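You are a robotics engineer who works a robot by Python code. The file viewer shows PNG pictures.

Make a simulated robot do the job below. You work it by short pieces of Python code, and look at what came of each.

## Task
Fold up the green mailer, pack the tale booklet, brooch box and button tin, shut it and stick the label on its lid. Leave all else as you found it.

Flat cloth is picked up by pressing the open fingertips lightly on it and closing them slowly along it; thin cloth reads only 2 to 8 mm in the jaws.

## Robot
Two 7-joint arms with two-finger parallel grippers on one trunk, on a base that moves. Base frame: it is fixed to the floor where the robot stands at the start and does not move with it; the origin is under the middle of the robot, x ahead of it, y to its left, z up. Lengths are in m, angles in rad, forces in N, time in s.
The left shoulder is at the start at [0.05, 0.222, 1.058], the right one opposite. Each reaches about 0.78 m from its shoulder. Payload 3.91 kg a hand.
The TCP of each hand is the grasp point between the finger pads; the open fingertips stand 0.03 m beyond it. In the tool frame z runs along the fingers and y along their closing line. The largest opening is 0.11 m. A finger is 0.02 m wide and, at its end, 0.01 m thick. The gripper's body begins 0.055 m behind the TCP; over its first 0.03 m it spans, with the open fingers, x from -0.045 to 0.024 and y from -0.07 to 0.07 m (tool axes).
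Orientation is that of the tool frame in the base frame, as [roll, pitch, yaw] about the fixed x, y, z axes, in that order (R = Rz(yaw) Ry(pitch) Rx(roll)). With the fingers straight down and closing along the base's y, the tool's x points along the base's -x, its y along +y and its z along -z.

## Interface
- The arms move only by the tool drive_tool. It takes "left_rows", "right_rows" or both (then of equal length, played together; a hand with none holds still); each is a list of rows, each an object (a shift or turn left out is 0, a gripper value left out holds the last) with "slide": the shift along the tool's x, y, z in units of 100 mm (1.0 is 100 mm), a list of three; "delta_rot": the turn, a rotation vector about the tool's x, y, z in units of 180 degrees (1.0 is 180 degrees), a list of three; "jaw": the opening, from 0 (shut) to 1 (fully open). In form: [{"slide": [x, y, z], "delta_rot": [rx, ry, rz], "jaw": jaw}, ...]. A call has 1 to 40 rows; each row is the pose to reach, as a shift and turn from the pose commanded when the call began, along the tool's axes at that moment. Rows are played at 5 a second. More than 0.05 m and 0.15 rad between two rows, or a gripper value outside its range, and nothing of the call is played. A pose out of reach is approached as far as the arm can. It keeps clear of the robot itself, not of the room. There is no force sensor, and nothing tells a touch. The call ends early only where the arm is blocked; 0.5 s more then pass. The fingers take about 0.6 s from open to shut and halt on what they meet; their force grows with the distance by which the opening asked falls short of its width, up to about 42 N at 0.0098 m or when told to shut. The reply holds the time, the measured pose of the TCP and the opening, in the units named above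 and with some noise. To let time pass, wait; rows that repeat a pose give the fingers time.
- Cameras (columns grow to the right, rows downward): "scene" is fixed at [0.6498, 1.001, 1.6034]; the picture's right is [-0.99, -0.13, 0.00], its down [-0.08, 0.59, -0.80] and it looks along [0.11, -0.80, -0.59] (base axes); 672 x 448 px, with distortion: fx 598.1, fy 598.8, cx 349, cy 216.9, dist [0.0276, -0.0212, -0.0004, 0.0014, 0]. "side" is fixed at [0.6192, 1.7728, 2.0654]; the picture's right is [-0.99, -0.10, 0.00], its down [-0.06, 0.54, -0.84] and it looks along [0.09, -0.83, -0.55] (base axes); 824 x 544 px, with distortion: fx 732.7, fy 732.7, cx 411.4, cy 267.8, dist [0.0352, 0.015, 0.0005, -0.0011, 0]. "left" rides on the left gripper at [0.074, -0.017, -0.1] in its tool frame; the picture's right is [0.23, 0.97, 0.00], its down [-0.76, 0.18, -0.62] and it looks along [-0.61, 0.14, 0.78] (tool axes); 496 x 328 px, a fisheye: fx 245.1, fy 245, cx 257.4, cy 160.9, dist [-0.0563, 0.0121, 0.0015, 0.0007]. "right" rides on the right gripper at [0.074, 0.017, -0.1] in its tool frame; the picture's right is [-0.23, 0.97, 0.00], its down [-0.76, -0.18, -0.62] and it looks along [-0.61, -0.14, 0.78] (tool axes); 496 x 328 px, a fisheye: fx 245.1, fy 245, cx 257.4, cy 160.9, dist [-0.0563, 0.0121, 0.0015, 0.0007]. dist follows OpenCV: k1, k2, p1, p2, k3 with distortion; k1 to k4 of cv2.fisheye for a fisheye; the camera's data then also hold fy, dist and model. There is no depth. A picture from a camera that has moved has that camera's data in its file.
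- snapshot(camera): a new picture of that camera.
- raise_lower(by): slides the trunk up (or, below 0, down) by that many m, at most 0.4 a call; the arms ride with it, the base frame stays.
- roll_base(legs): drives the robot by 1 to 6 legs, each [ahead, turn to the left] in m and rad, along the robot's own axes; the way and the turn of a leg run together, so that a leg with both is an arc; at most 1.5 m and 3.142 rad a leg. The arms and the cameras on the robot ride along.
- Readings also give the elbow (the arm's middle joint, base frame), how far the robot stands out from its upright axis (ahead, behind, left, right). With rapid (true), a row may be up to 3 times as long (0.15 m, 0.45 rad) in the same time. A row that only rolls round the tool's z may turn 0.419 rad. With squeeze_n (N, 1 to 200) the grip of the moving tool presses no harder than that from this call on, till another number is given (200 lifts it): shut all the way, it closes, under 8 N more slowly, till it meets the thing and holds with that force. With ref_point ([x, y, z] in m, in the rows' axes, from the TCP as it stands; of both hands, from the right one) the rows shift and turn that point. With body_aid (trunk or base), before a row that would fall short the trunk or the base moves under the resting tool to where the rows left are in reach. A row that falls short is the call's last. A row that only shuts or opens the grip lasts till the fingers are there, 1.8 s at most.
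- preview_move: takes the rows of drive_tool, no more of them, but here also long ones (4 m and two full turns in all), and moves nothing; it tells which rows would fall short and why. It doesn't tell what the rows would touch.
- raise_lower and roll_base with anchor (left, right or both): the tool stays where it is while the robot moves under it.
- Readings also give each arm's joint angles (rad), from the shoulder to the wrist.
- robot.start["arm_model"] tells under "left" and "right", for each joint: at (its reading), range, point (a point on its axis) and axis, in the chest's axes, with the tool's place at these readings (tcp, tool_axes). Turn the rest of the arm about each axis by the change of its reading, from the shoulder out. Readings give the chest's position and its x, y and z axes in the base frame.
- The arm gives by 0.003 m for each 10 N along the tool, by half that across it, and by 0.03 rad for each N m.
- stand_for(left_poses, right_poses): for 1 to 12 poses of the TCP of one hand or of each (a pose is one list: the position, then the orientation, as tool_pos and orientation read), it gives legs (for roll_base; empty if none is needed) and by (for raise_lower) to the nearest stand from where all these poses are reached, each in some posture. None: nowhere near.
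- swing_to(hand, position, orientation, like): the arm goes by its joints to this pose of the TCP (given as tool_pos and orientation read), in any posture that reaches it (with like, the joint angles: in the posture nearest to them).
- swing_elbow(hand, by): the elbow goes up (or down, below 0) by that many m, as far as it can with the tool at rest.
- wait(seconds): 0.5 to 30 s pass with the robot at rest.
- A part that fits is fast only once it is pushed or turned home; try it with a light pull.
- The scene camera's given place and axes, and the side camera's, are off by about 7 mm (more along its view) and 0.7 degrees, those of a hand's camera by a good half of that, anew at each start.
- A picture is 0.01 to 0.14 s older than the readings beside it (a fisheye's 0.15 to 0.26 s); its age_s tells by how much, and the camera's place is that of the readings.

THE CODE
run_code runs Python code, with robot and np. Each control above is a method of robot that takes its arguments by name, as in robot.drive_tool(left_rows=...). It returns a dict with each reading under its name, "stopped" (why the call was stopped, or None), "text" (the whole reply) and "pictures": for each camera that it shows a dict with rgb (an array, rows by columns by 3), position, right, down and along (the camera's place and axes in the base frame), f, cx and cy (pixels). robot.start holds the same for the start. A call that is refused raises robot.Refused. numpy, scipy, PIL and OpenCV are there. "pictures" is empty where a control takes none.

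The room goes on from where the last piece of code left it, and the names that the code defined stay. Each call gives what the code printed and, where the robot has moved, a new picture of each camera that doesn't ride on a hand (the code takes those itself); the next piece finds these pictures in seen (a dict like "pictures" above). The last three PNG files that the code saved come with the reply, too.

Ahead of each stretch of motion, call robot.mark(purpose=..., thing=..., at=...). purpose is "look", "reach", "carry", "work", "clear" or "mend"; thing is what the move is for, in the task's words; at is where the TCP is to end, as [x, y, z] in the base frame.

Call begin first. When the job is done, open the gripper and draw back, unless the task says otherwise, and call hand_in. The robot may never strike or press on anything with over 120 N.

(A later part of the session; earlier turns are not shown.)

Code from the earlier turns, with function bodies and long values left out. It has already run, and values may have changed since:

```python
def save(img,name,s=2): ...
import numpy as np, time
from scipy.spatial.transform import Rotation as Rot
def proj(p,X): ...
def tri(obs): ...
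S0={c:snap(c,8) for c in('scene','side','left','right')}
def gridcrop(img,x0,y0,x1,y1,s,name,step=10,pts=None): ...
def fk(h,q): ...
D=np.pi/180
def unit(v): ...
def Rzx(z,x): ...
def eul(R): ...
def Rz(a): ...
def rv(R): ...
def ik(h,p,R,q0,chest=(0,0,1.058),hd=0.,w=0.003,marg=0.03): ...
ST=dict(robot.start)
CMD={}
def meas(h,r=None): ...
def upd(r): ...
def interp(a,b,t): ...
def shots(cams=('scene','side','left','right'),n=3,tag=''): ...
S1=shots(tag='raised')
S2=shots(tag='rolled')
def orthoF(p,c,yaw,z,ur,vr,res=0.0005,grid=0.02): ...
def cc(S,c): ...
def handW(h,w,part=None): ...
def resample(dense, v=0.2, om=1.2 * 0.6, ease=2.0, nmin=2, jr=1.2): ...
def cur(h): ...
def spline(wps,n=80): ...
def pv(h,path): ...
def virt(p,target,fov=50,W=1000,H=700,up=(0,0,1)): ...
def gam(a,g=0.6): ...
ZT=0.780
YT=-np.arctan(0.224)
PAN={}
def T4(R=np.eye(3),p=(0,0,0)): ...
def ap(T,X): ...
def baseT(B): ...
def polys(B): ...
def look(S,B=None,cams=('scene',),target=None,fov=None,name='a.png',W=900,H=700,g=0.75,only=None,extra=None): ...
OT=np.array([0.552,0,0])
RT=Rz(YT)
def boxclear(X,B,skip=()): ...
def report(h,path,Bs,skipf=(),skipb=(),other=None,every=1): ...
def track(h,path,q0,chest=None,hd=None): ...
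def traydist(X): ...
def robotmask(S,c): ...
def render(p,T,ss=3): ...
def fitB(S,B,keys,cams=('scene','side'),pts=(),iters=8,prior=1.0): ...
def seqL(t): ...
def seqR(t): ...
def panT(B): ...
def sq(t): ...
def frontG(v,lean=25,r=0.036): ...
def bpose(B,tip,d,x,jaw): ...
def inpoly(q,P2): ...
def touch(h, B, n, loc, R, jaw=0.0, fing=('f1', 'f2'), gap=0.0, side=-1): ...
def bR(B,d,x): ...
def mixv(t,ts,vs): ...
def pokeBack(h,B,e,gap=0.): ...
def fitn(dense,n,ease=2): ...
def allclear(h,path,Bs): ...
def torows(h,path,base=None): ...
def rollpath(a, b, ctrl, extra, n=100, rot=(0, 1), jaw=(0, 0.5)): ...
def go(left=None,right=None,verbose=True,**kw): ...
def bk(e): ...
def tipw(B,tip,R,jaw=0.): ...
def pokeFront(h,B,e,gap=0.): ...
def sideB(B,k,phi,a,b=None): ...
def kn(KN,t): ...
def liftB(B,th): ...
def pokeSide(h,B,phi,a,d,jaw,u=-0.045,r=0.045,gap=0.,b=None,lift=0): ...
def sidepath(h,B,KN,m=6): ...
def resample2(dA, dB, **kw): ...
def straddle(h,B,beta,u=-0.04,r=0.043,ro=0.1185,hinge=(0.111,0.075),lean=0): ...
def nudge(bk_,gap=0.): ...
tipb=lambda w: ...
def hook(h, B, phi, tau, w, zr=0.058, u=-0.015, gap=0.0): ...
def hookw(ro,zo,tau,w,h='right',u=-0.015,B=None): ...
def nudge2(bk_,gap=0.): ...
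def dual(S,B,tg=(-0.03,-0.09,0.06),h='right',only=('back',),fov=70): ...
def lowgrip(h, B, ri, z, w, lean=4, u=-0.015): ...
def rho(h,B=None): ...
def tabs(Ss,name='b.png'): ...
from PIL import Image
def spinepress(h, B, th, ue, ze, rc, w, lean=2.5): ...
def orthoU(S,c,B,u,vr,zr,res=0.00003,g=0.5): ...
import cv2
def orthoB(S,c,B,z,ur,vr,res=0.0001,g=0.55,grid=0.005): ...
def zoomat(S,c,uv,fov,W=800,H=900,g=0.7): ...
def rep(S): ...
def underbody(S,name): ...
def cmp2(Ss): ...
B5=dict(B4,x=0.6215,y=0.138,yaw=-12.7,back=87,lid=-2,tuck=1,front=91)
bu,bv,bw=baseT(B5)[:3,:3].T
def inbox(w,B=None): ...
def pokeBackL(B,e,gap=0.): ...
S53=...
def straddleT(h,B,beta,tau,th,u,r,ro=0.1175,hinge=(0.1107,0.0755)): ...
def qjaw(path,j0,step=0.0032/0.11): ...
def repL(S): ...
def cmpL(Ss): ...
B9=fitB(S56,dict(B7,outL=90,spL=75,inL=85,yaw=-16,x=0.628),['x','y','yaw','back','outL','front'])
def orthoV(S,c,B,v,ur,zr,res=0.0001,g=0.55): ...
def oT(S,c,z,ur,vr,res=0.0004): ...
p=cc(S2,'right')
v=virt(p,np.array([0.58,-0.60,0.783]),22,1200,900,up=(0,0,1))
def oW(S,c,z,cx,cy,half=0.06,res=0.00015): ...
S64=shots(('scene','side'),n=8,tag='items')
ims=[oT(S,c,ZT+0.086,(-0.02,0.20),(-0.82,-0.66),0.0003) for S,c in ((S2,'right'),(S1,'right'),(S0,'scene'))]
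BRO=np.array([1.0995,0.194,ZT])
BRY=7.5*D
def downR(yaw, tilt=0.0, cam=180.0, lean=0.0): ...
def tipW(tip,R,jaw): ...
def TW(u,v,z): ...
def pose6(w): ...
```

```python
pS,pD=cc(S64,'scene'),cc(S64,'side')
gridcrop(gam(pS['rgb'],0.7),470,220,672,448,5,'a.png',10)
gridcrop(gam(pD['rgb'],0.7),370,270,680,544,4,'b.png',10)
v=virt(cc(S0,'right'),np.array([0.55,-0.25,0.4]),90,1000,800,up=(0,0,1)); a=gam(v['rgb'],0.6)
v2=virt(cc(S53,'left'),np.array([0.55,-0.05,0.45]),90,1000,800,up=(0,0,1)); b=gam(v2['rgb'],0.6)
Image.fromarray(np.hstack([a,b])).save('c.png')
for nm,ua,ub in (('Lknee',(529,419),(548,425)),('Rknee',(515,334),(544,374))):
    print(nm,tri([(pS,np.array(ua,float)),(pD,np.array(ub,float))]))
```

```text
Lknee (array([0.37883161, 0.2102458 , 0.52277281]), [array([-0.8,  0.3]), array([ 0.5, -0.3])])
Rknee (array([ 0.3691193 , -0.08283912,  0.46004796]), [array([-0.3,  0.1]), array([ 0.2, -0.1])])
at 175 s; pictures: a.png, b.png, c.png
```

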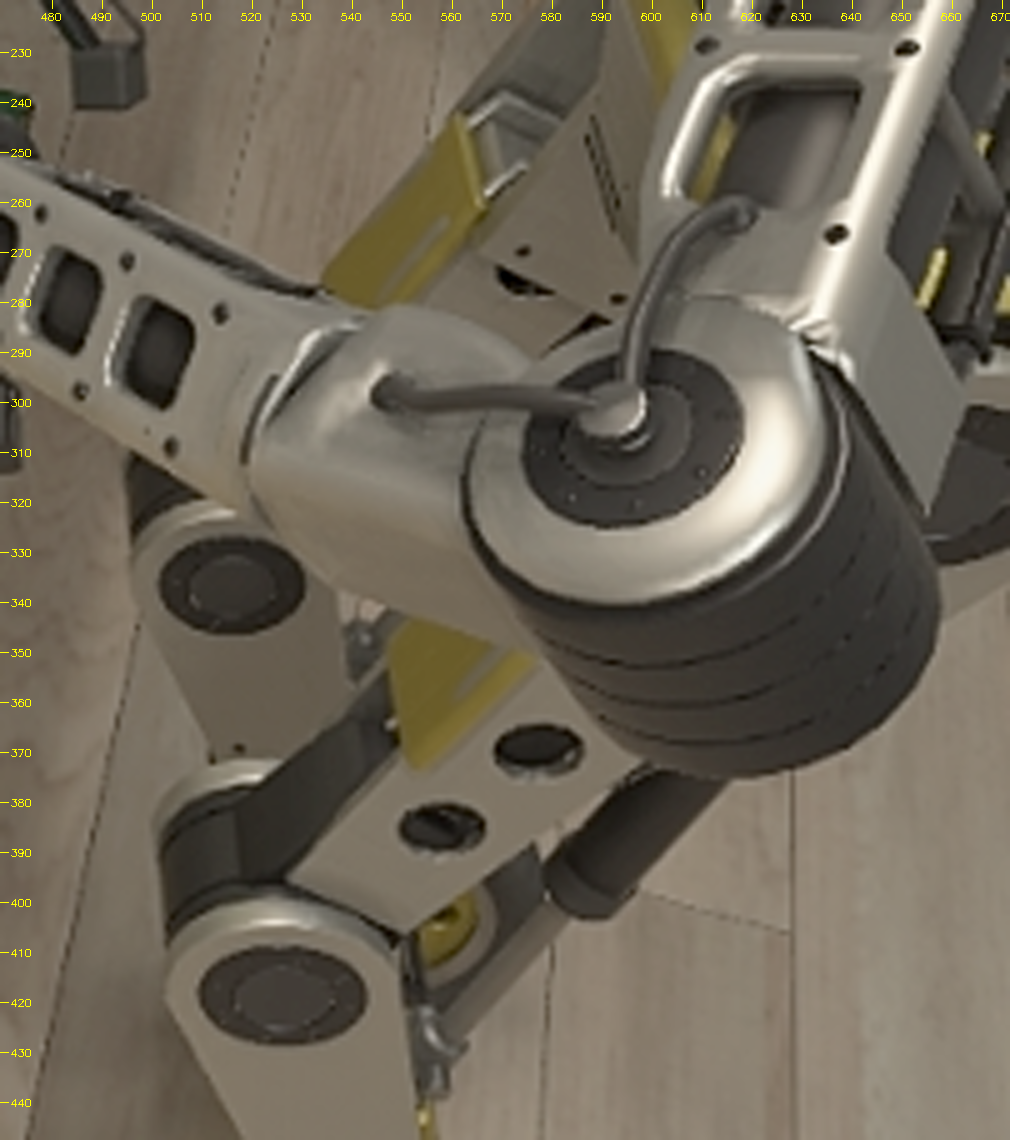

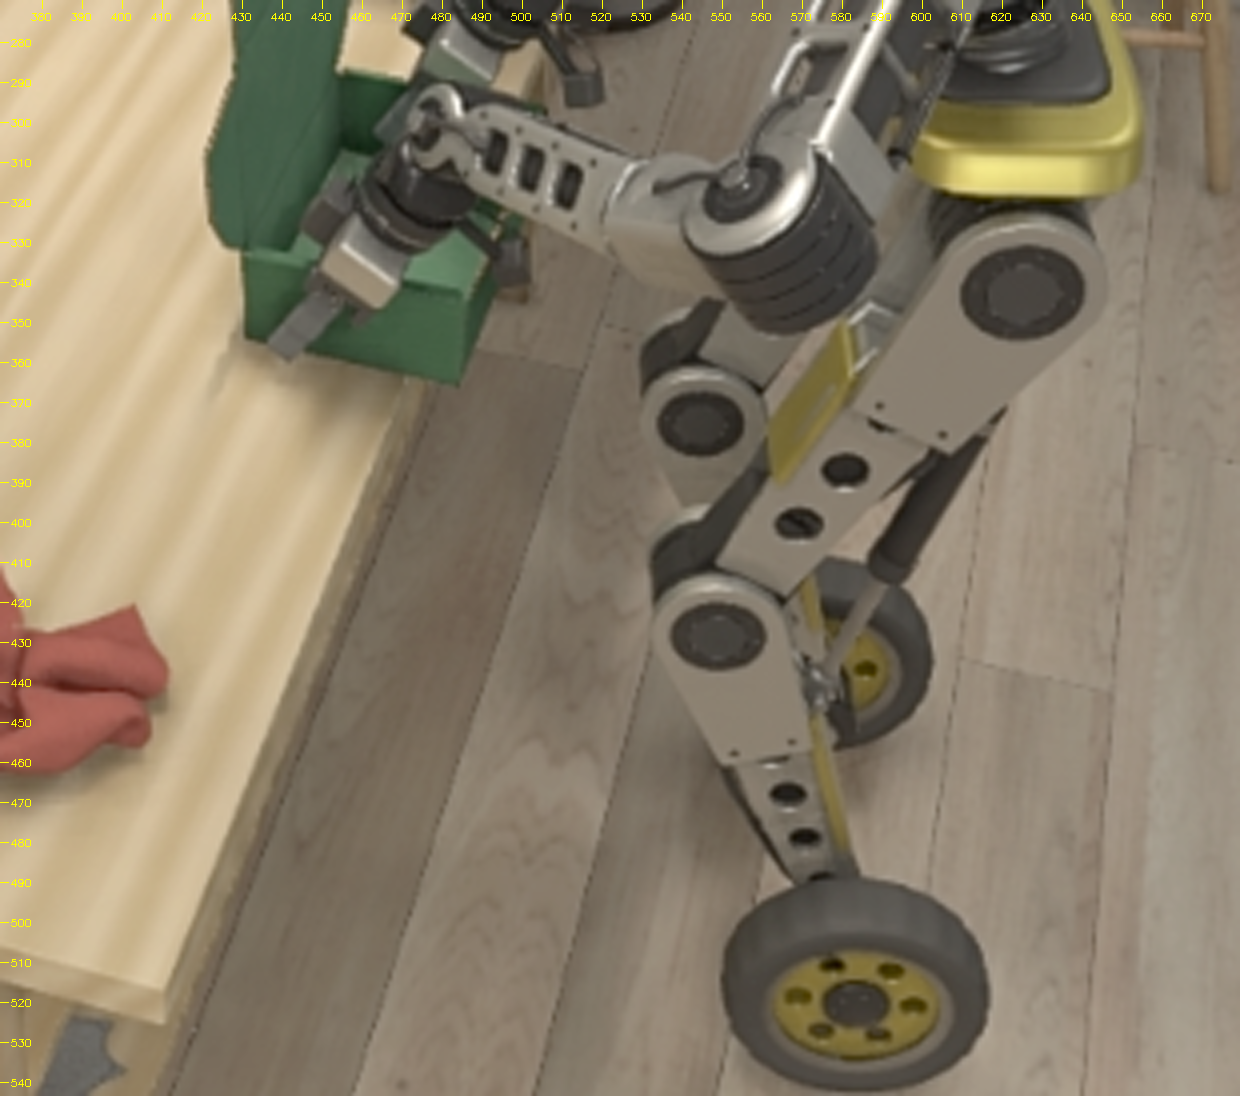

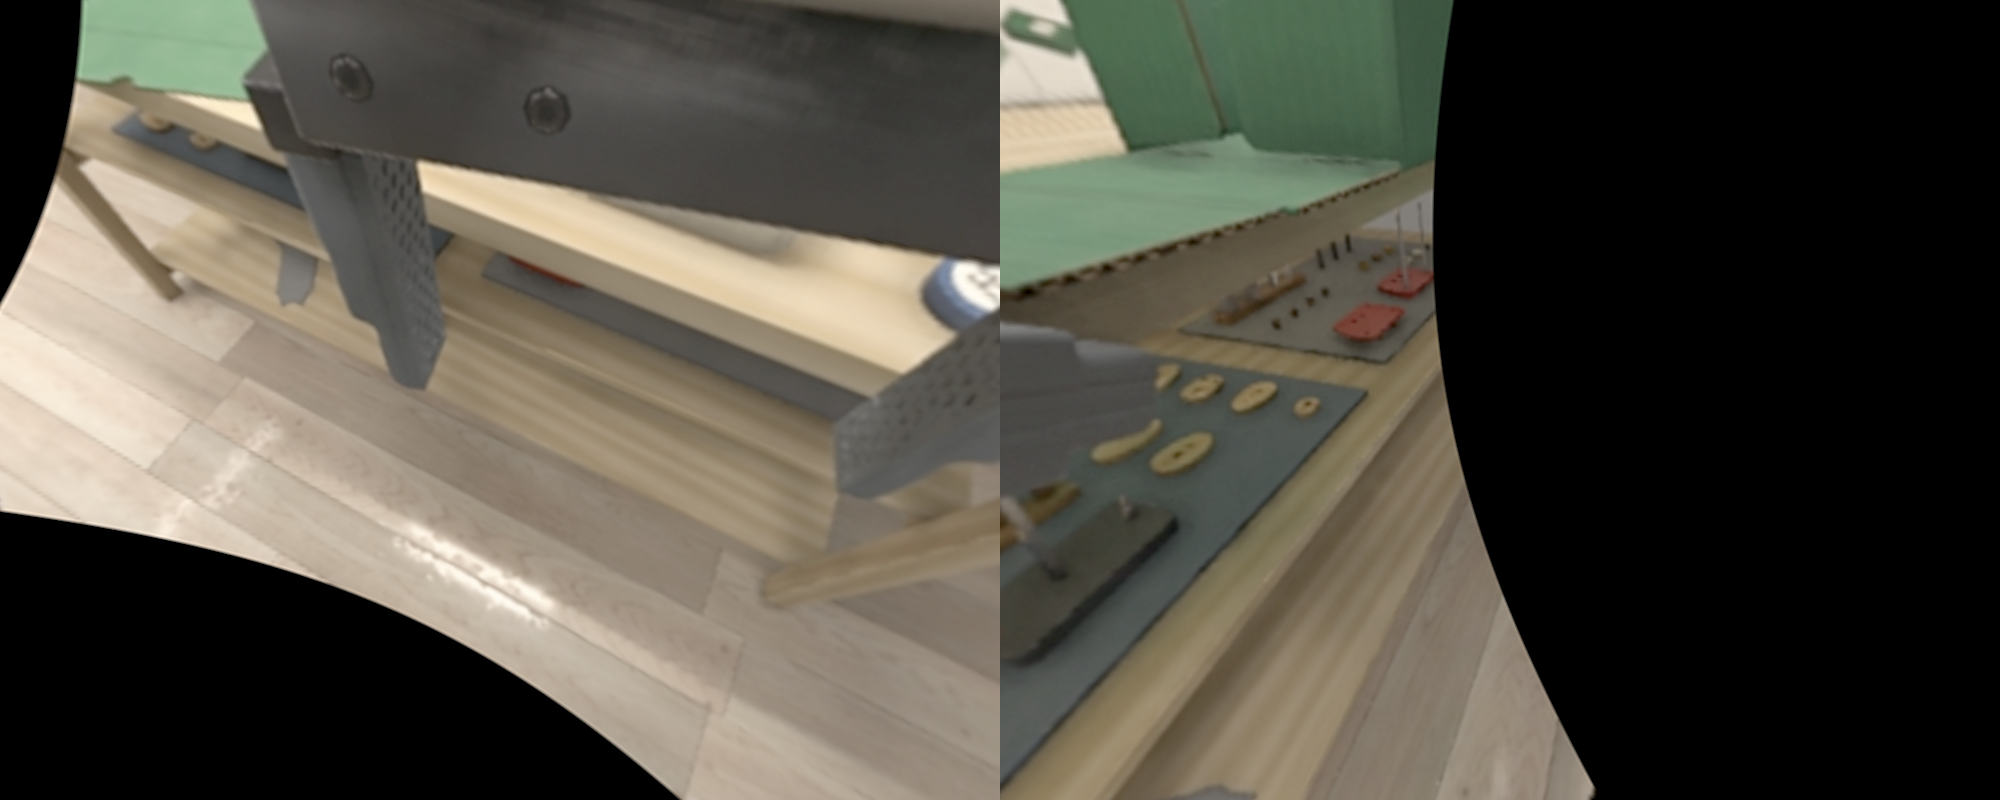

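```python
def sect(S,c,v0,ur=(-0.15,0.35),zr=(0.0,0.85),res=0.001):
    p=cc(S,c); us=np.arange(ur[0],ur[1],res); zs=np.arange(zr[1],zr[0],-res)
    U,Z=np.meshgrid(us,zs); X=OT+np.c_[U.ravel(),np.full(U.size,v0),Z.ravel()]@RT.T
    uv=proj(p,X).astype(np.float32).reshape(U.shape+(2,))
    im=gam(cv2.remap(p['rgb'],uv[...,0],uv[...,1],cv2.INTER_CUBIC),0.55).copy()
    for z in np.arange(0.05,zr[1],0.05):
        for u in np.arange(-0.1,ur[1],0.05):
            cv2.drawMarker(im,(int((u-ur[0])/res),int((zr[1]-z)/res)),(255,0,0) if abs(u)>1e-6 else (0,0,255),cv2.MARKER_CROSS,7,1)
        cv2.putText(im,'%.2f'%z,(2,int((zr[1]-z)/res)+4),0,0.4,(255,0,0),1)
    return im
Image.fromarray(np.hstack([sect(S0,'right',-0.4),sect(S1,'right',-0.4),sect(S53,'left',-0.05),sect(S64,'side',0.66)])).save('a.png')
for S,c in ((S0,'right'),(S1,'right'),(S53,'left'),(S64,'side')): print((cc(S,c)['position']-OT)@RT)
```

```text
[-0.23910054 -0.3981632   1.02456098]
[-0.23913384 -0.39847544  1.14436107]
[-0.14108721  0.47356004  0.82026034]
[-0.32168909  1.74483521  2.06918651]
at 175 s; pictures: a.png
```

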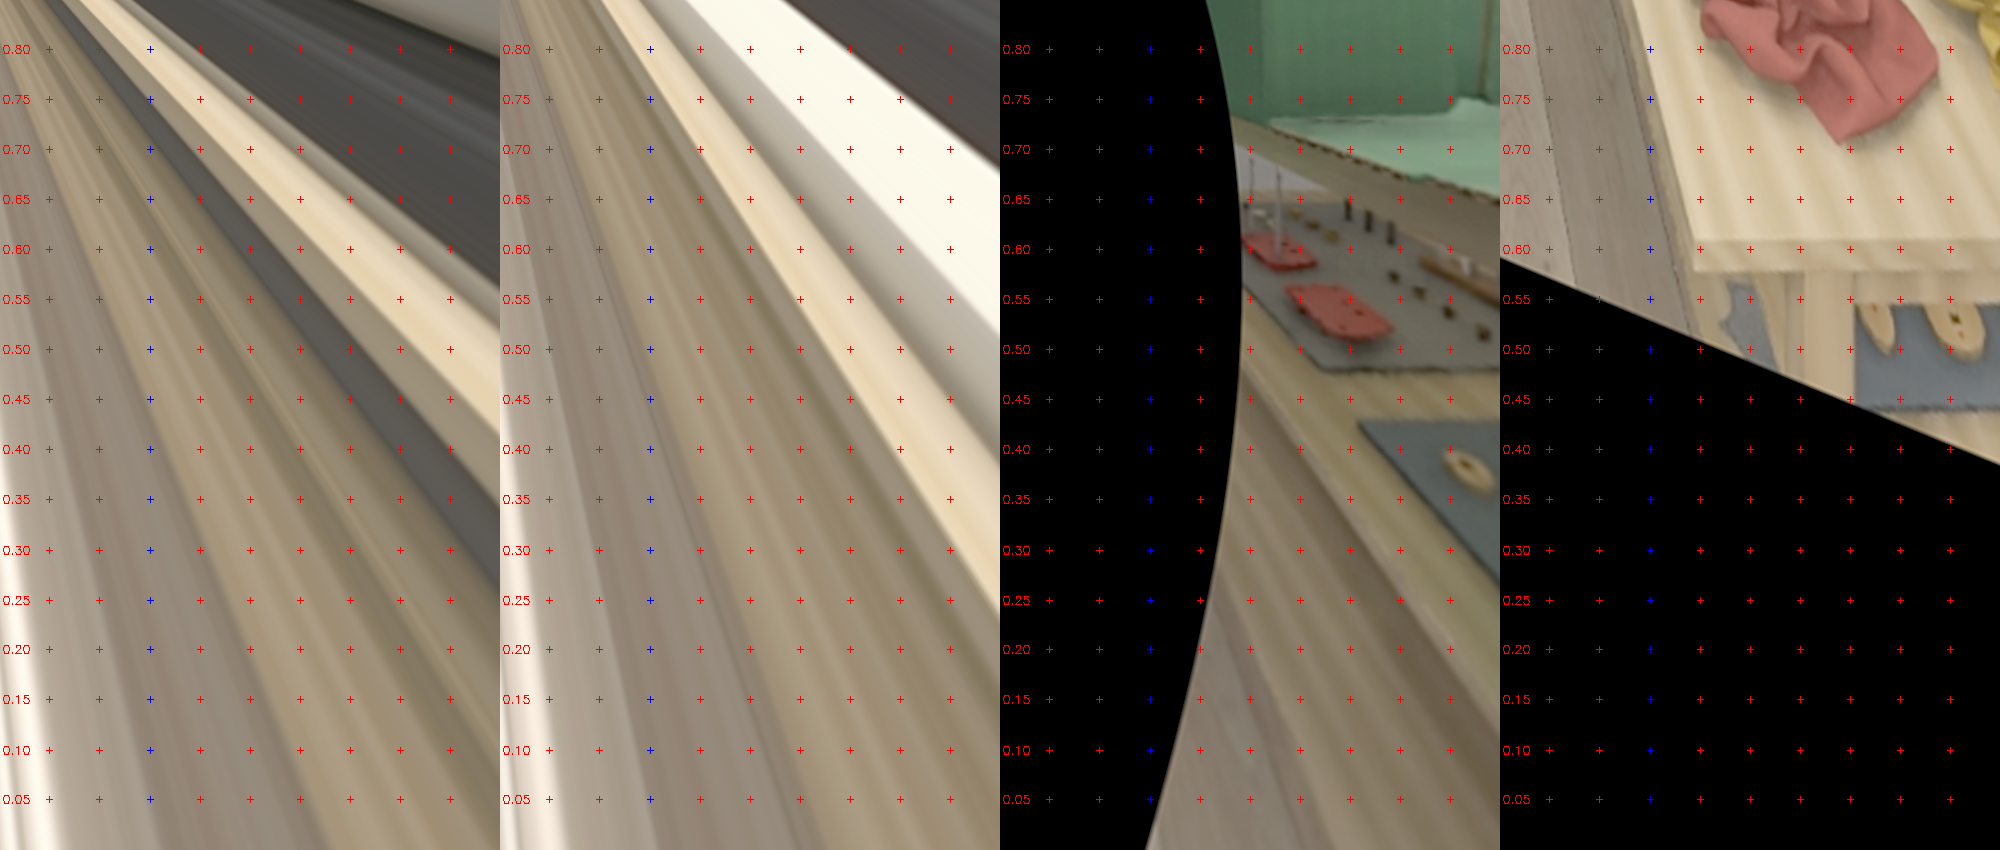

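```python
def armpts(h,q,chest,hd):
    a,Bm,pts,axs=fk(h,q); Rc=Rz(hd); P_=np.array(pts)@Rc.T+np.array(chest)
    s,e,w=P_[1],P_[3],P_[5]
    return np.vstack([np.linspace(s,e,12),np.linspace(e,w,12)]),e
def mkB(u,v,yaw):
    c=TW(u,v,0); return dict(B9,x=c[0],y=c[1],yaw=yaw,outL=88,spL=75,inL=105,back=88,front=89)
chN=np.array([0.372,-0.021,1.179]); hdN=-21.3*D
gB=tipW(BRO+np.array([0.002,0,0.008]),downR(BRY,22),0.75)
for (u,v,yw) in [(0.215,-0.02,-20),(0.215,-0.03,-16),(0.2,-0.03,-20)]:
    Bn=mkB(u,v,yw); allp=np.vstack(list(polys(Bn).values()))
    out=[]
    for q0 in ([0.8,0.2,-1.3,0.8,1.0,-1.0,0.5],[1.0,0.9,-1.3,0.8,1.0,-1.0,0.5],[1.2,0.1,0.,0.8,0.0,-1.0,0.]):
        q,e=ik('left',gB[0],gB[1],q0,chN,hdN); A_,el=armpts('left',q,chN,hdN); out.append((round(min(boxclear(A_,Bn).values()),3),el.round(2),round(e,4)))
    print(u,v,yw,round(Bn['x'],3),round(Bn['y'],3),'tray',traydist(allp).min().round(3),out)
```

```text
0.215 -0.02 -20 0.757 -0.067 tray 0.027 [(np.float64(0.161), array([0.75, 0.27, 1.06]), np.float64(0.0)), (np.float64(0.162), array([0.76, 0.27, 1.07]), np.float64(0.0)), (np.float64(0.123), array([0.73, 0.18, 0.99]), np.float64(0.0))]
0.215 -0.03 -16 0.755 -0.076 tray 0.022 [(np.float64(0.166), array([0.75, 0.27, 1.06]), np.float64(0.0)), (np.float64(0.167), array([0.76, 0.27, 1.07]), np.float64(0.0)), (np.float64(0.124), array([0.73, 0.18, 0.99]), np.float64(0.0))]
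0.2 -0.03 -20 0.741 -0.073 tray 0.017 [(np.float64(0.173), array([0.75, 0.27, 1.06]), np.float64(0.0)), (np.float64(0.174), array([0.76, 0.27, 1.07]), np.float64(0.0)), (np.float64(0.13), array([0.73, 0.18, 0.99]), np.float64(0.0))]
at 175 s; pictures: none, as the robot has not moved
```

```python
BN=mkB(0.215,-0.005,-19)
Bcur=dict(B9,outL=88,spL=75,inL=105,x=0.6225,y=0.138,yaw=-12.9)
def TT(w): return T4(w[1],w[0])
def fromT(T,j): return (T[:3,3].copy(),T[:3,:3].copy(),j)
r0=cur('right'); G=np.linalg.inv(baseT(Bcur))@TT(r0)
def lerpXY(A,B,t): return dict(A,**{k:A[k]*(1-t)+B[k]*t for k in('x','y','yaw')})
slide=[fromT(baseT(lerpXY(Bcur,BN,t))@G,0.) for t in np.linspace(0,1,30)]
slide=[(w[0]+np.array([0,0,0.001*np.sin(np.pi*t)]),w[1],w[2]) for w,t in zip(slide,np.linspace(0,1,30))]
pR=resample(slide,v=0.14,ease=2.5)
# robot-frame helpers
def robT(x,y,hd): return T4(Rz(hd),np.array([x,y,0.]))
Tnow=robT(*ST['robot x, y, heading']); Tnew=robT(0.377,-0.021,hdN); Mback=Tnow@np.linalg.inv(Tnew)
l0=cur('left')
l1=spinepress('left',B5,31,-0.019,0.086,0.1125,0.028,1.5)
l2=(l1[0]+bw*0.075-bu*0.012,l1[1],0.3)
parkL_new=(np.array([0.85,0.27,0.96]),downR(BRY,22),0.75)
parkL=fromT(Mback@TT(parkL_new),0.75); print(parkL[0])
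pL=resample(spline([l0,l1,l2,parkL],100),v=0.18,ease=2); print(len(pL),len(pR))
k=next(i for i,w in enumerate(pL) if min(boxclear(handW('left',w,('f1','f2')),Bcur).values())>0.018 and inbox(w)[2]>85); print('clear at',k)
pRR=[r0]*(k+1)+pR
Bs=[Bcur]*(k+1)+[lerpXY(Bcur,BN,np.linalg.norm((w[0]-r0[0])[:2])/np.linalg.norm((pR[-1][0]-r0[0])[:2])) for w in pR]
n=max(len(pL),len(pRR)); pLL=pL+[pL[-1]]*(n-len(pL)); pRR+= [pRR[-1]]*(n-len(pRR)); Bs+=[BN]*(n-len(Bs))
report('left',pLL,Bs,other=pRR)
print([int(traydist(handW('right',w)).min()*1e3) for w in pRR])
pv('left',pLL); pv('right',pRR)
```

```text
[0.59539435 0.44305953 0.96      ]
12 11
clear at 3
 0 fing inL 0 body spL 0 table 6 tray 379 wr 0.34 hand 106
 1 fing outL 7 body spL 22 table 30 tray 375 wr 0.33 hand 102
 2 fing outL 9 body lid 48 table 64 tray 380 wr 0.31 hand 102
 3 fing spL 26 body lid 57 table 97 tray 387 wr 0.29 hand 105
 4 fing spL 37 body lid 66 table 112 tray 395 wr 0.28 hand 116
 5 fing spL 51 body duL 94 table 125 tray 418 wr 0.27 hand 151
 6 fing spL 79 body spL 132 table 135 tray 447 wr 0.27 hand 191
 7 fing outL 116 body outL 158 table 141 tray 476 wr 0.27 hand 235
 8 fing outL 162 body outL 193 table 145 tray 506 wr 0.28 hand 281
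 9 fing outL 215 body outL 237 table 147 tray 530 wr 0.29 hand 328
10 fing outL 262 body outL 278 table 149 tray 549 wr 0.30 hand 370
11 fing outL 294 body outL 308 table 149 tray 556 wr 0.30 hand 400
12 fing outL 319 body outL 332 table 149 tray 556 wr 0.30 hand 423
13 fing outL 334 body outL 346 table 149 tray 556 wr 0.30 hand 438
14 fing outL 339 body outL 351 table 149 tray 556 wr 0.30 hand 442
[152, 152, 152, 152, 149, 137, 120, 103, 86, 69, 53, 39, 27, 24, 24]
preview: every row is in reach
preview: every row is in reach
at 175 s; pictures: scene, side
```

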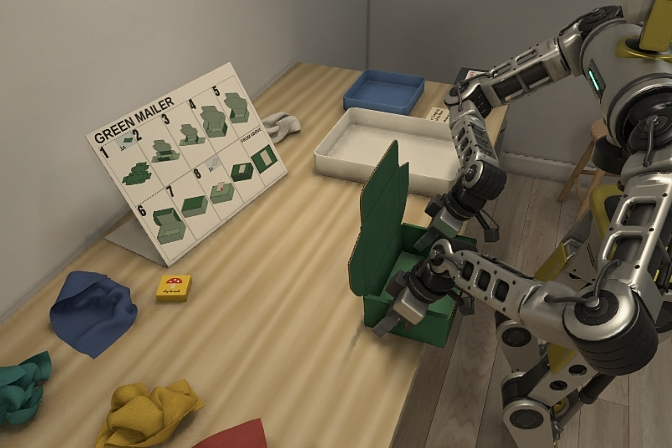

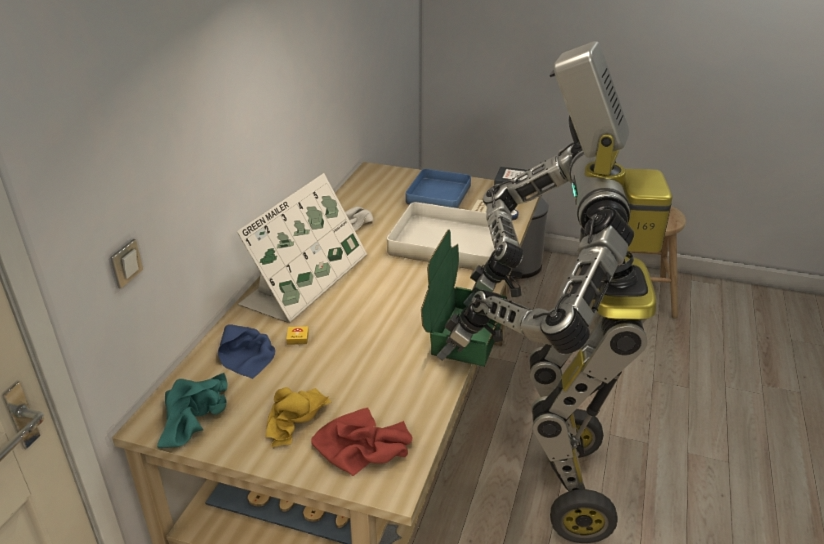

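```python
la=spinepress('left',B5,31,-0.019,0.073,0.1135,0.024,2.5)
parkL_new=(np.array([0.865,0.26,0.95]),downR(BRY,22),0.75); parkL=fromT(Mback@TT(parkL_new),0.75)
l1=spinepress('left',B5,31,-0.021,0.095,0.1135,0.028,1.5); l2=(l1[0]+bw*0.066-bu*0.006,l1[1],0.3)
pL=[la]+resample(spline([la,l1,l2,parkL],100),v=0.18,ease=2)
k=next(i for i,w in enumerate(pL) if min(boxclear(handW('left',w,('f1','f2')),Bcur).values())>0.018 and inbox(w)[2]>85); print('clear at',k)
pRR=[r0]*(k+1)+pR
robot.mark(purpose='carry',thing='green mailer: slide it fully onto the table',at=[float(x) for x in pR[-1][0]])
r=go(left=pL,right=pRR)
S65=shots(tag='slid',n=5)
BN=fitB(S65,BN,['x','y','yaw','back','lid'])
look(S65,BN,('scene','side'),name='a.png',W=900,H=800)
save(gam(S65['right']['rgb'],0.55),'c.png',2)
```

```text
clear at 4
left [0.6124 0.4394 0.9488] err mm [-0.6  0.3 -1.2] deg [-0.4  0.1  0.2] grip 0.082 q [ 0.93  1.69 -1.18  2.15  1.15 -1.13  1.11]
right [ 0.7445 -0.1651  0.8328] err mm [-0.   0.6  0.1] deg [ 0.1  0.1 -0.3] grip 0.009 q [ 1.07  0.63 -1.55  1.75  0.57 -1.38  1.6 ]
t 178.3 base [0.2582, 0.0018, -0.005] chest [0.2524, -0.0004, 1.1785] stopped None
{'x': (0.7608, 0.0003), 'y': (-0.0563, 0.0003), 'yaw': (-19.2, 0.1), 'back': (87.2, 0.4), 'lid': (-0.1, 0.5)}
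at 178 s; pictures: scene, side, a.png, c.png
```

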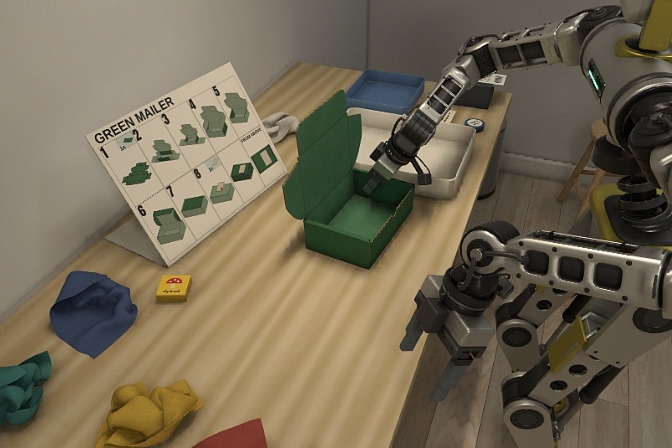

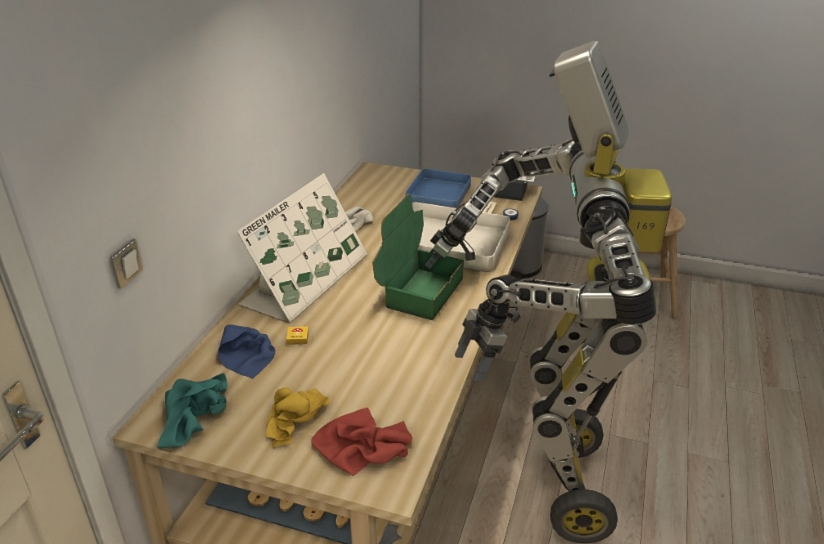

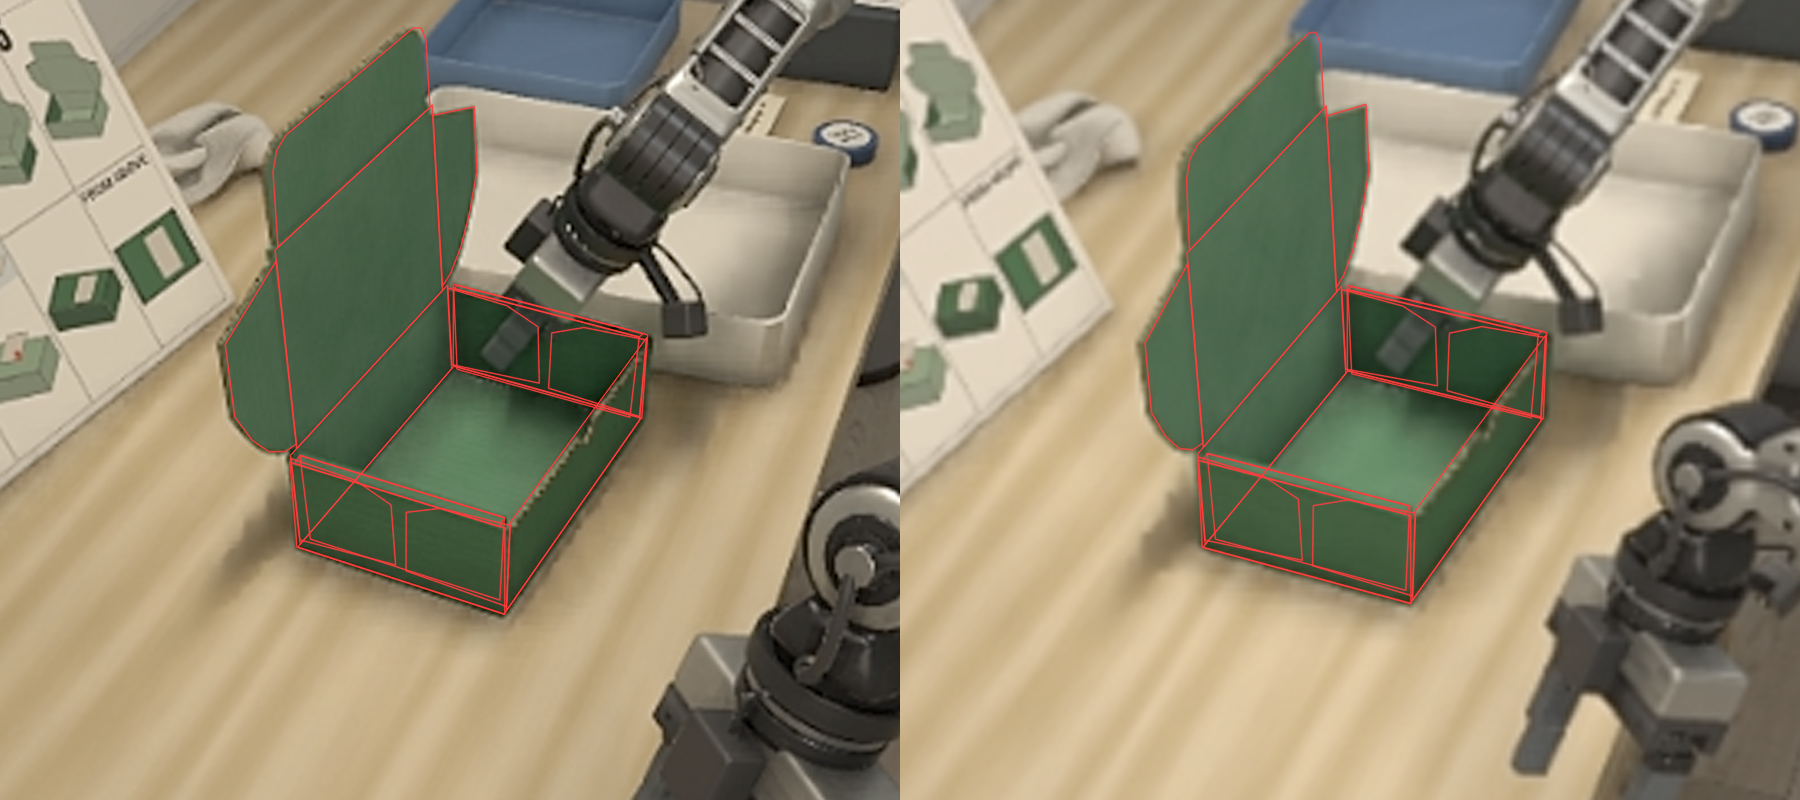

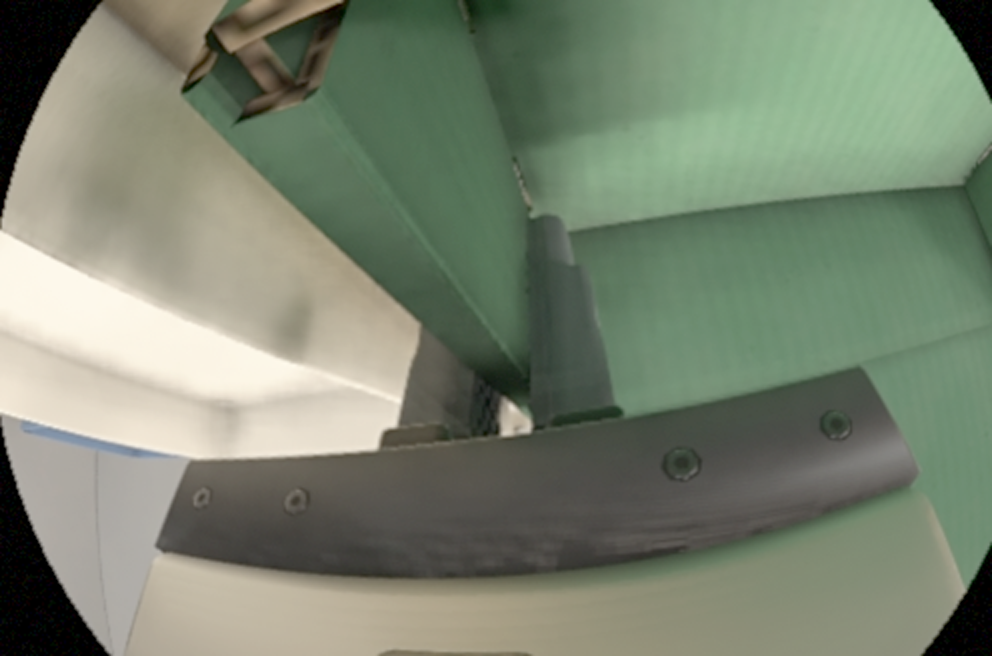

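```python
BK=TW(0.172,-0.587,0); BKY=-14.2*D
hovK=tipW(BK+np.array([0,0,0.115]),downR(BKY,0,-90),0.9)
parkR=fromT(Mback@TT(hovK),0.9); print(parkR[0])
r0=cur('right'); bu,bv,bw=baseT(BN)[:3,:3].T; Ti=np.linalg.inv(baseT(BN))
ro_=(r0[0]+bw*0.002,r0[1],0.026/0.11)
r1=(r0[0]+bw*0.072-bu*0.012,r0[1],0.3)
r2=(r0[0]+bw*0.10-bu*0.04-bv*0.07,interp(r0,parkR,0.2)[1],0.5)
pR=[ro_]+resample(spline([ro_,r1,r2,parkR],100),v=0.22,ease=2); print(len(pR))
report('right',pR,BN)
Q,E=track('right',pR,ST['right_joint angles']); print(Q[::3].round(2),E.max())
t=pv('right',pR)
if 'every row is in reach' in t:
    robot.mark(purpose='clear',thing='green mailer',at=[float(x) for x in parkR[0]])
    r=go(right=pR,squeeze_n=200)
    S66=shots(tag='box free',n=5)
    BN=fitB(S66,BN,['x','y','yaw','back','lid','front','outL','outR'])
    look(S66,BN,('scene','side'),name='a.png',W=900,H=800)
    look(S66,None,('scene',),target=ap(baseT(BN),[0,0,0.03])[0],fov=15,name='b.png',W=1200,H=900,g=0.6)
```

```text
[ 0.66981757 -0.47147522  0.925     ]
19
 0 fing outR 4 body spR 15 table 23 tray 23 wr 0.40
 1 fing outR 3 body spR 26 table 34 tray 24 wr 0.40
 2 fing outR 4 body duR 56 table 67 tray 29 wr 0.38
 3 fing spR 28 body duR 67 table 99 tray 41 wr 0.36
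 4 fing spR 35 body duR 79 table 110 tray 49 wr 0.34
 5 fing spR 46 body duR 90 table 117 tray 57 wr 0.31
 6 fing spR 56 body duR 90 table 117 tray 53 wr 0.31
 7 fing spR 64 body duR 88 table 116 tray 51 wr 0.31
 8 fing spR 75 body duR 88 table 115 tray 50 wr 0.32
 9 fing duR 88 body duR 90 table 114 tray 49 wr 0.32
10 fing duR 98 body duR 95 table 113 tray 48 wr 0.33
11 fing duR 110 body duR 102 table 113 tray 48 wr 0.35
12 fing duR 125 body duR 112 table 113 tray 48 wr 0.36
13 fing duR 142 body duR 125 table 113 tray 48 wr 0.38
14 fing duR 160 body duR 141 table 113 tray 48 wr 0.39
15 fing duR 179 body duR 160 table 114 tray 49 wr 0.41
16 fing duR 197 body duR 181 table 114 tray 49 wr 0.43
17 fing duR 211 body duR 198 table 114 tray 49 wr 0.44
18 fing duR 216 body duR 204 table 114 tray 50 wr 0.45
[[ 1.08  0.63 -1.55  1.76  0.57 -1.38  1.6 ]
 [ 1.2   0.7  -1.48  1.95  0.72 -1.54  1.54]
 [ 1.25  1.04 -1.49  2.17  0.9  -1.37  1.03]
 [ 1.29  1.21 -1.5   2.11  1.13 -1.23  0.38]
 [ 1.32  1.31 -1.49  1.96  1.37 -1.23 -0.34]
 [ 1.34  1.35 -1.5   1.73  1.51 -1.34 -1.04]
 [ 1.35  1.34 -1.5   1.54  1.52 -1.42 -1.49]] 2.38781568899534e-05
preview: every row is in reach
left [0.6125 0.4394 0.949 ] err mm [-0.5  0.3 -1. ] deg [-0.4  0.1  0.2] grip 0.082 q [ 0.92  1.69 -1.18  2.15  1.14 -1.13  1.11]
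right [ 0.6684 -0.4705  0.9252] err mm [-1.4  1.   0.2] deg [-0.2  0.2  0. ] grip 0.0995 q [ 1.36  1.34 -1.53  1.54  1.53 -1.41 -1.49]
t 182.8 base [0.2582, 0.0018, -0.005] chest [0.2528, 0.0004, 1.1801] stopped None
{'x': (0.7611, 0.0003), 'y': (-0.0564, 0.0004), 'yaw': (-19.2, 0.1), 'back': (87.6, 0.4), 'lid': (-0.5, 0.5), 'front': (90.4, 11.8), 'outL': (89.6, 2.9), 'outR': (92.3, 0.6)}
at 183 s; pictures: scene, side, a.png, b.png
```

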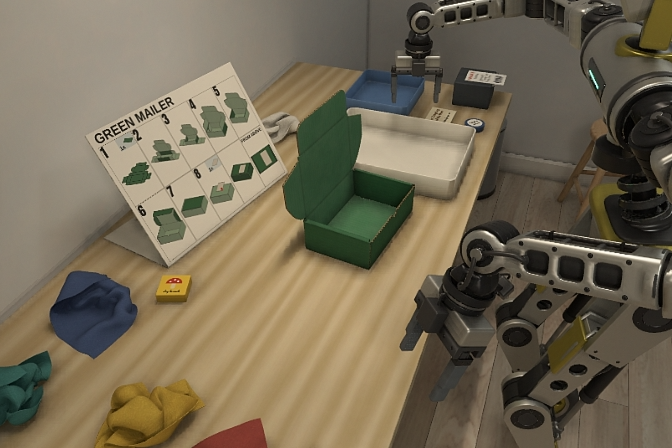

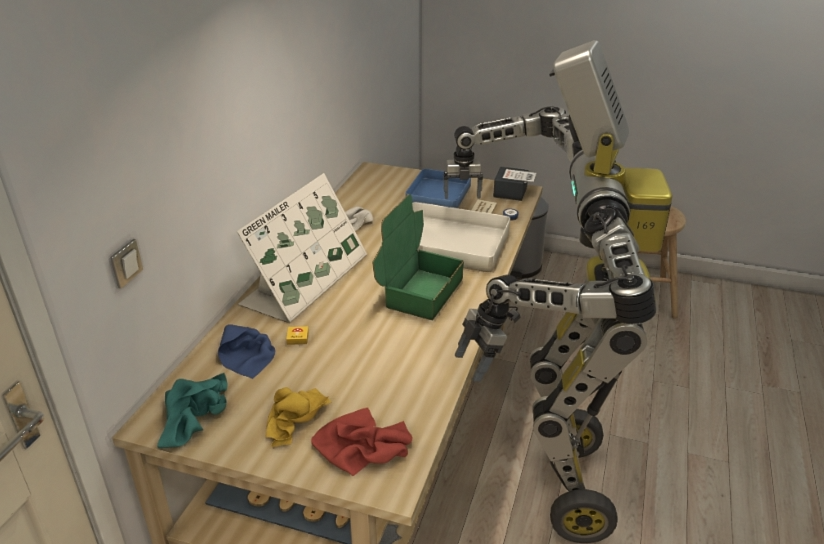

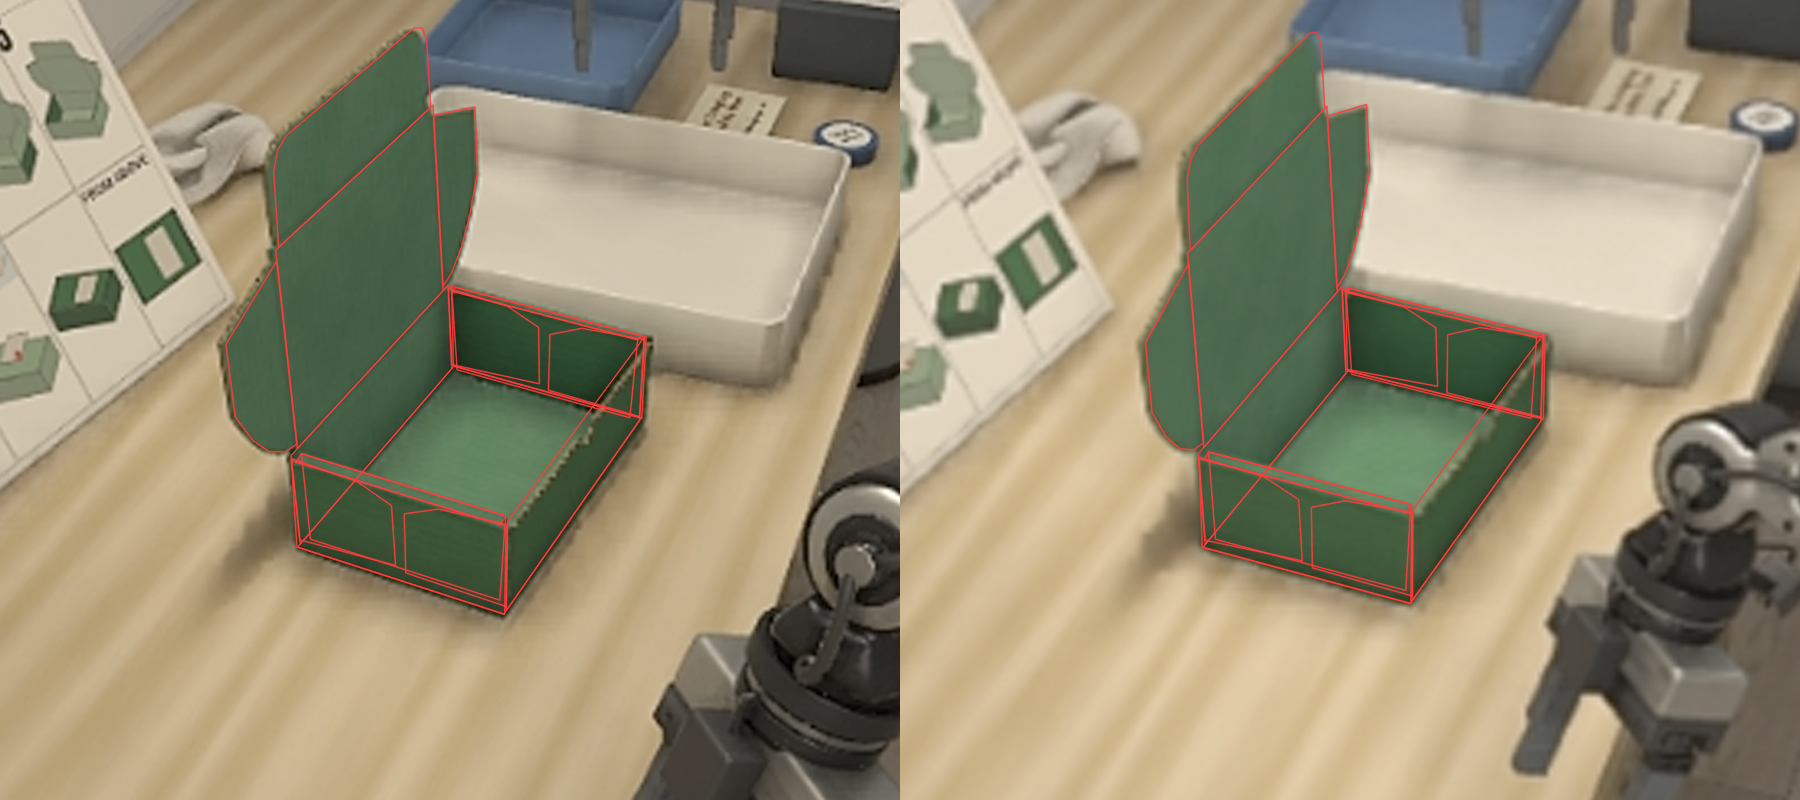

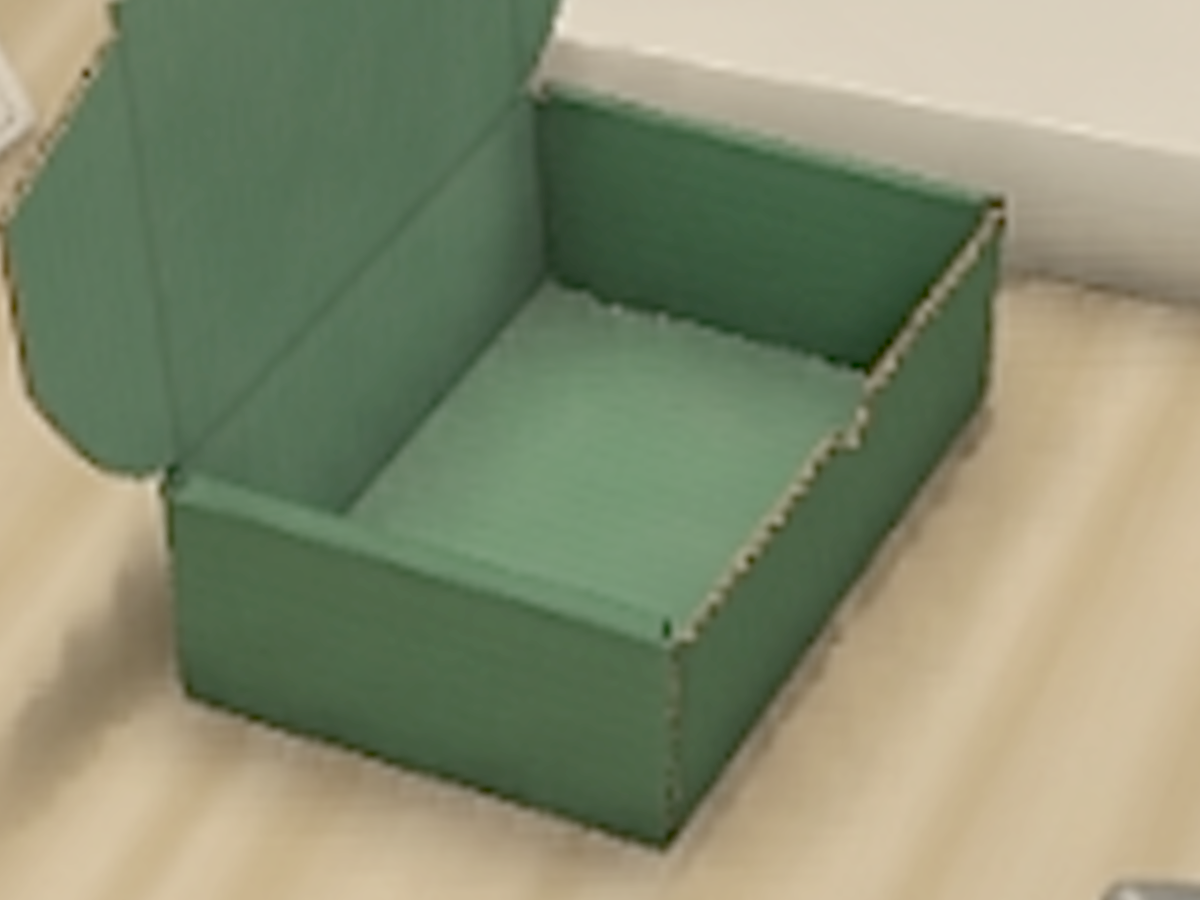

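```python
robot.mark(purpose='reach',thing='tale booklet',at=[float(x) for x in hovK[0]])
r=robot.roll_base(legs=[[0.122,float(-21.0*D)]]); upd(r); print(r['text'])
sn=robot.snapshot(camera='right'); print({k:v for k,v in sn.items() if k!='pictures'})
```

```text
clock: 184.5
left_tool_pos: [0.8643, 0.2581, 0.9484]
left_orientation: [3.138, 0.384, -3.02]
left_grip_width: 0.082
left_joint angles: [0.923, 1.688, -1.175, 2.157, 1.138, -1.133, 1.105]
left_elbow: [0.5978, 0.447, 1.1964]
right_tool_pos: [0.5883, -0.6108, 0.9226]
right_orientation: [3.136, -0.001, -1.819]
right_grip_width: 0.0995
right_joint angles: [1.363, 1.344, -1.532, 1.545, 1.527, -1.41, -1.489]
right_elbow: [0.3122, -0.5455, 1.162]
trunk travel left (down, up): [-0.422, 0.06]
robot x, y, heading: [0.3695, -0.0231, -0.372]
stands out: [0.482, 0.293, 0.581, 0.572]
chest position: [0.3707, -0.0223, 1.18]
chest axes: [[0.9324, -0.3613, -0.0003], [0.3613, 0.9324, 0.0002], [0.0002, -0.0002, 1.0]]
{'stopped': None, 'text': 'taken', 'taken': ''}
at 185 s; pictures: scene, side
```

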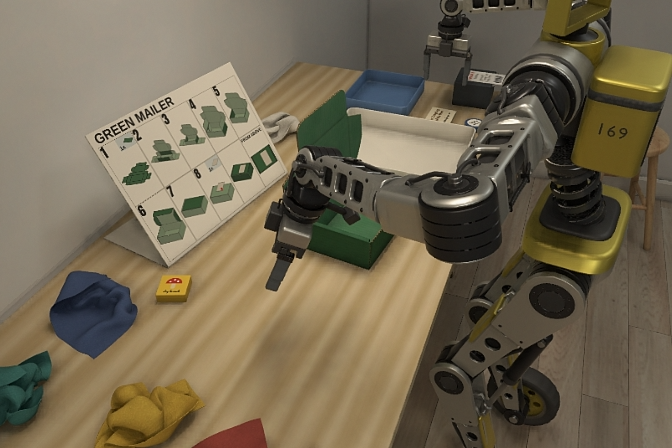

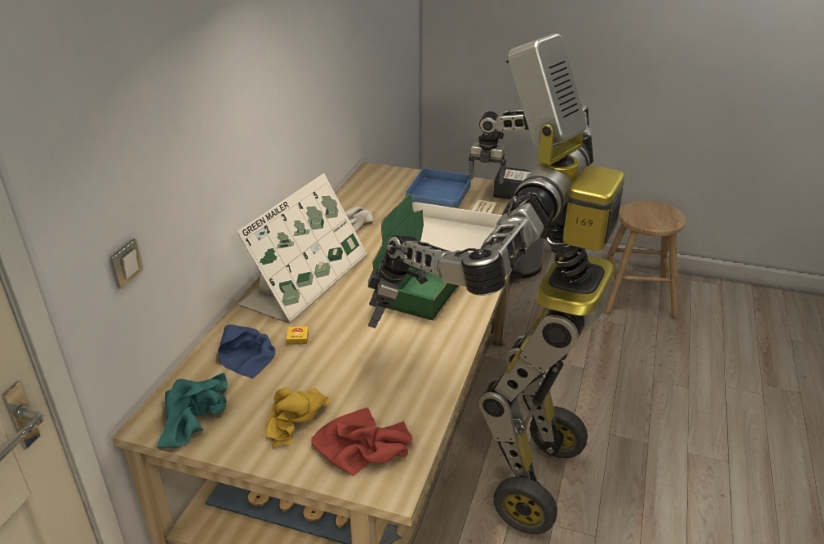

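```python
Tn=robT(*ST['robot x, y, heading']); M=Tn@np.linalg.inv(Tnow)
for h,e in (('left',np.array([-0.0004,0.0003,-0.001])),('right',np.array([-0.0005,0.0005,-0.001]))):
    T=M@T4(CMD[h][1],CMD[h][0]); pm,Rm_=meas(h)
    print(h,(T[:3,3]-pm)*1e3,rv(T[:3,:3]@Rm_.T)/D)
    CMD[h]=(pm-e,Rot.from_rotvec(0.3*rv(Rm_@T[:3,:3].T)).as_matrix()@T[:3,:3])
S67=shots(tag='at stand 2',n=6)
save(gam(S67['right']['rgb'],0.9),'a.png',3)
Image.fromarray(np.hstack([oT(S67,'right',ZT+0.006,(0.02,0.24),(-0.68,-0.48),0.00025),oW(S67,'left',ZT+0.019,1.10,0.194,0.066,0.00015)])).save('b.png')
save(gam(S67['left']['rgb'],0.9),'c.png',2)
```

```text
left [-6.73120635 -0.31950465  1.6       ] [-0.18953722 -0.02244073  0.44211056]
right [-4.41198211 -1.75418022  2.4       ] [-0.02315952 -0.3246926   0.00715315]
Traceback (most recent call last):
  File "code131", line 8, in <module>
    Image.fromarray(np.hstack([oT(S67,'right',ZT+0.006,(0.02,0.24),(-0.68,-0.48),0.00025),oW(S67,'left',ZT+0.019,1.10,0.194,0.066,0.00015)])).save('b.png')
                    ~~~~~~~~~^^^^^^^^^^^^^^^^^^^^^^^^^^^^^^^^^^^^^^^^^^^^^^^^^^^^^^^^^^^^^^^^^^^^^^^^^^^^^^^^^^^^^^^^^^^^^^^^^^^^^^^^^^^^^^^
ValueError: all the input array dimensions except for the concatenation axis must match exactly, but along dimension 0, the array at index 0 has size 880 and the array at index 1 has size 881
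at 185 s; pictures: a.png
```

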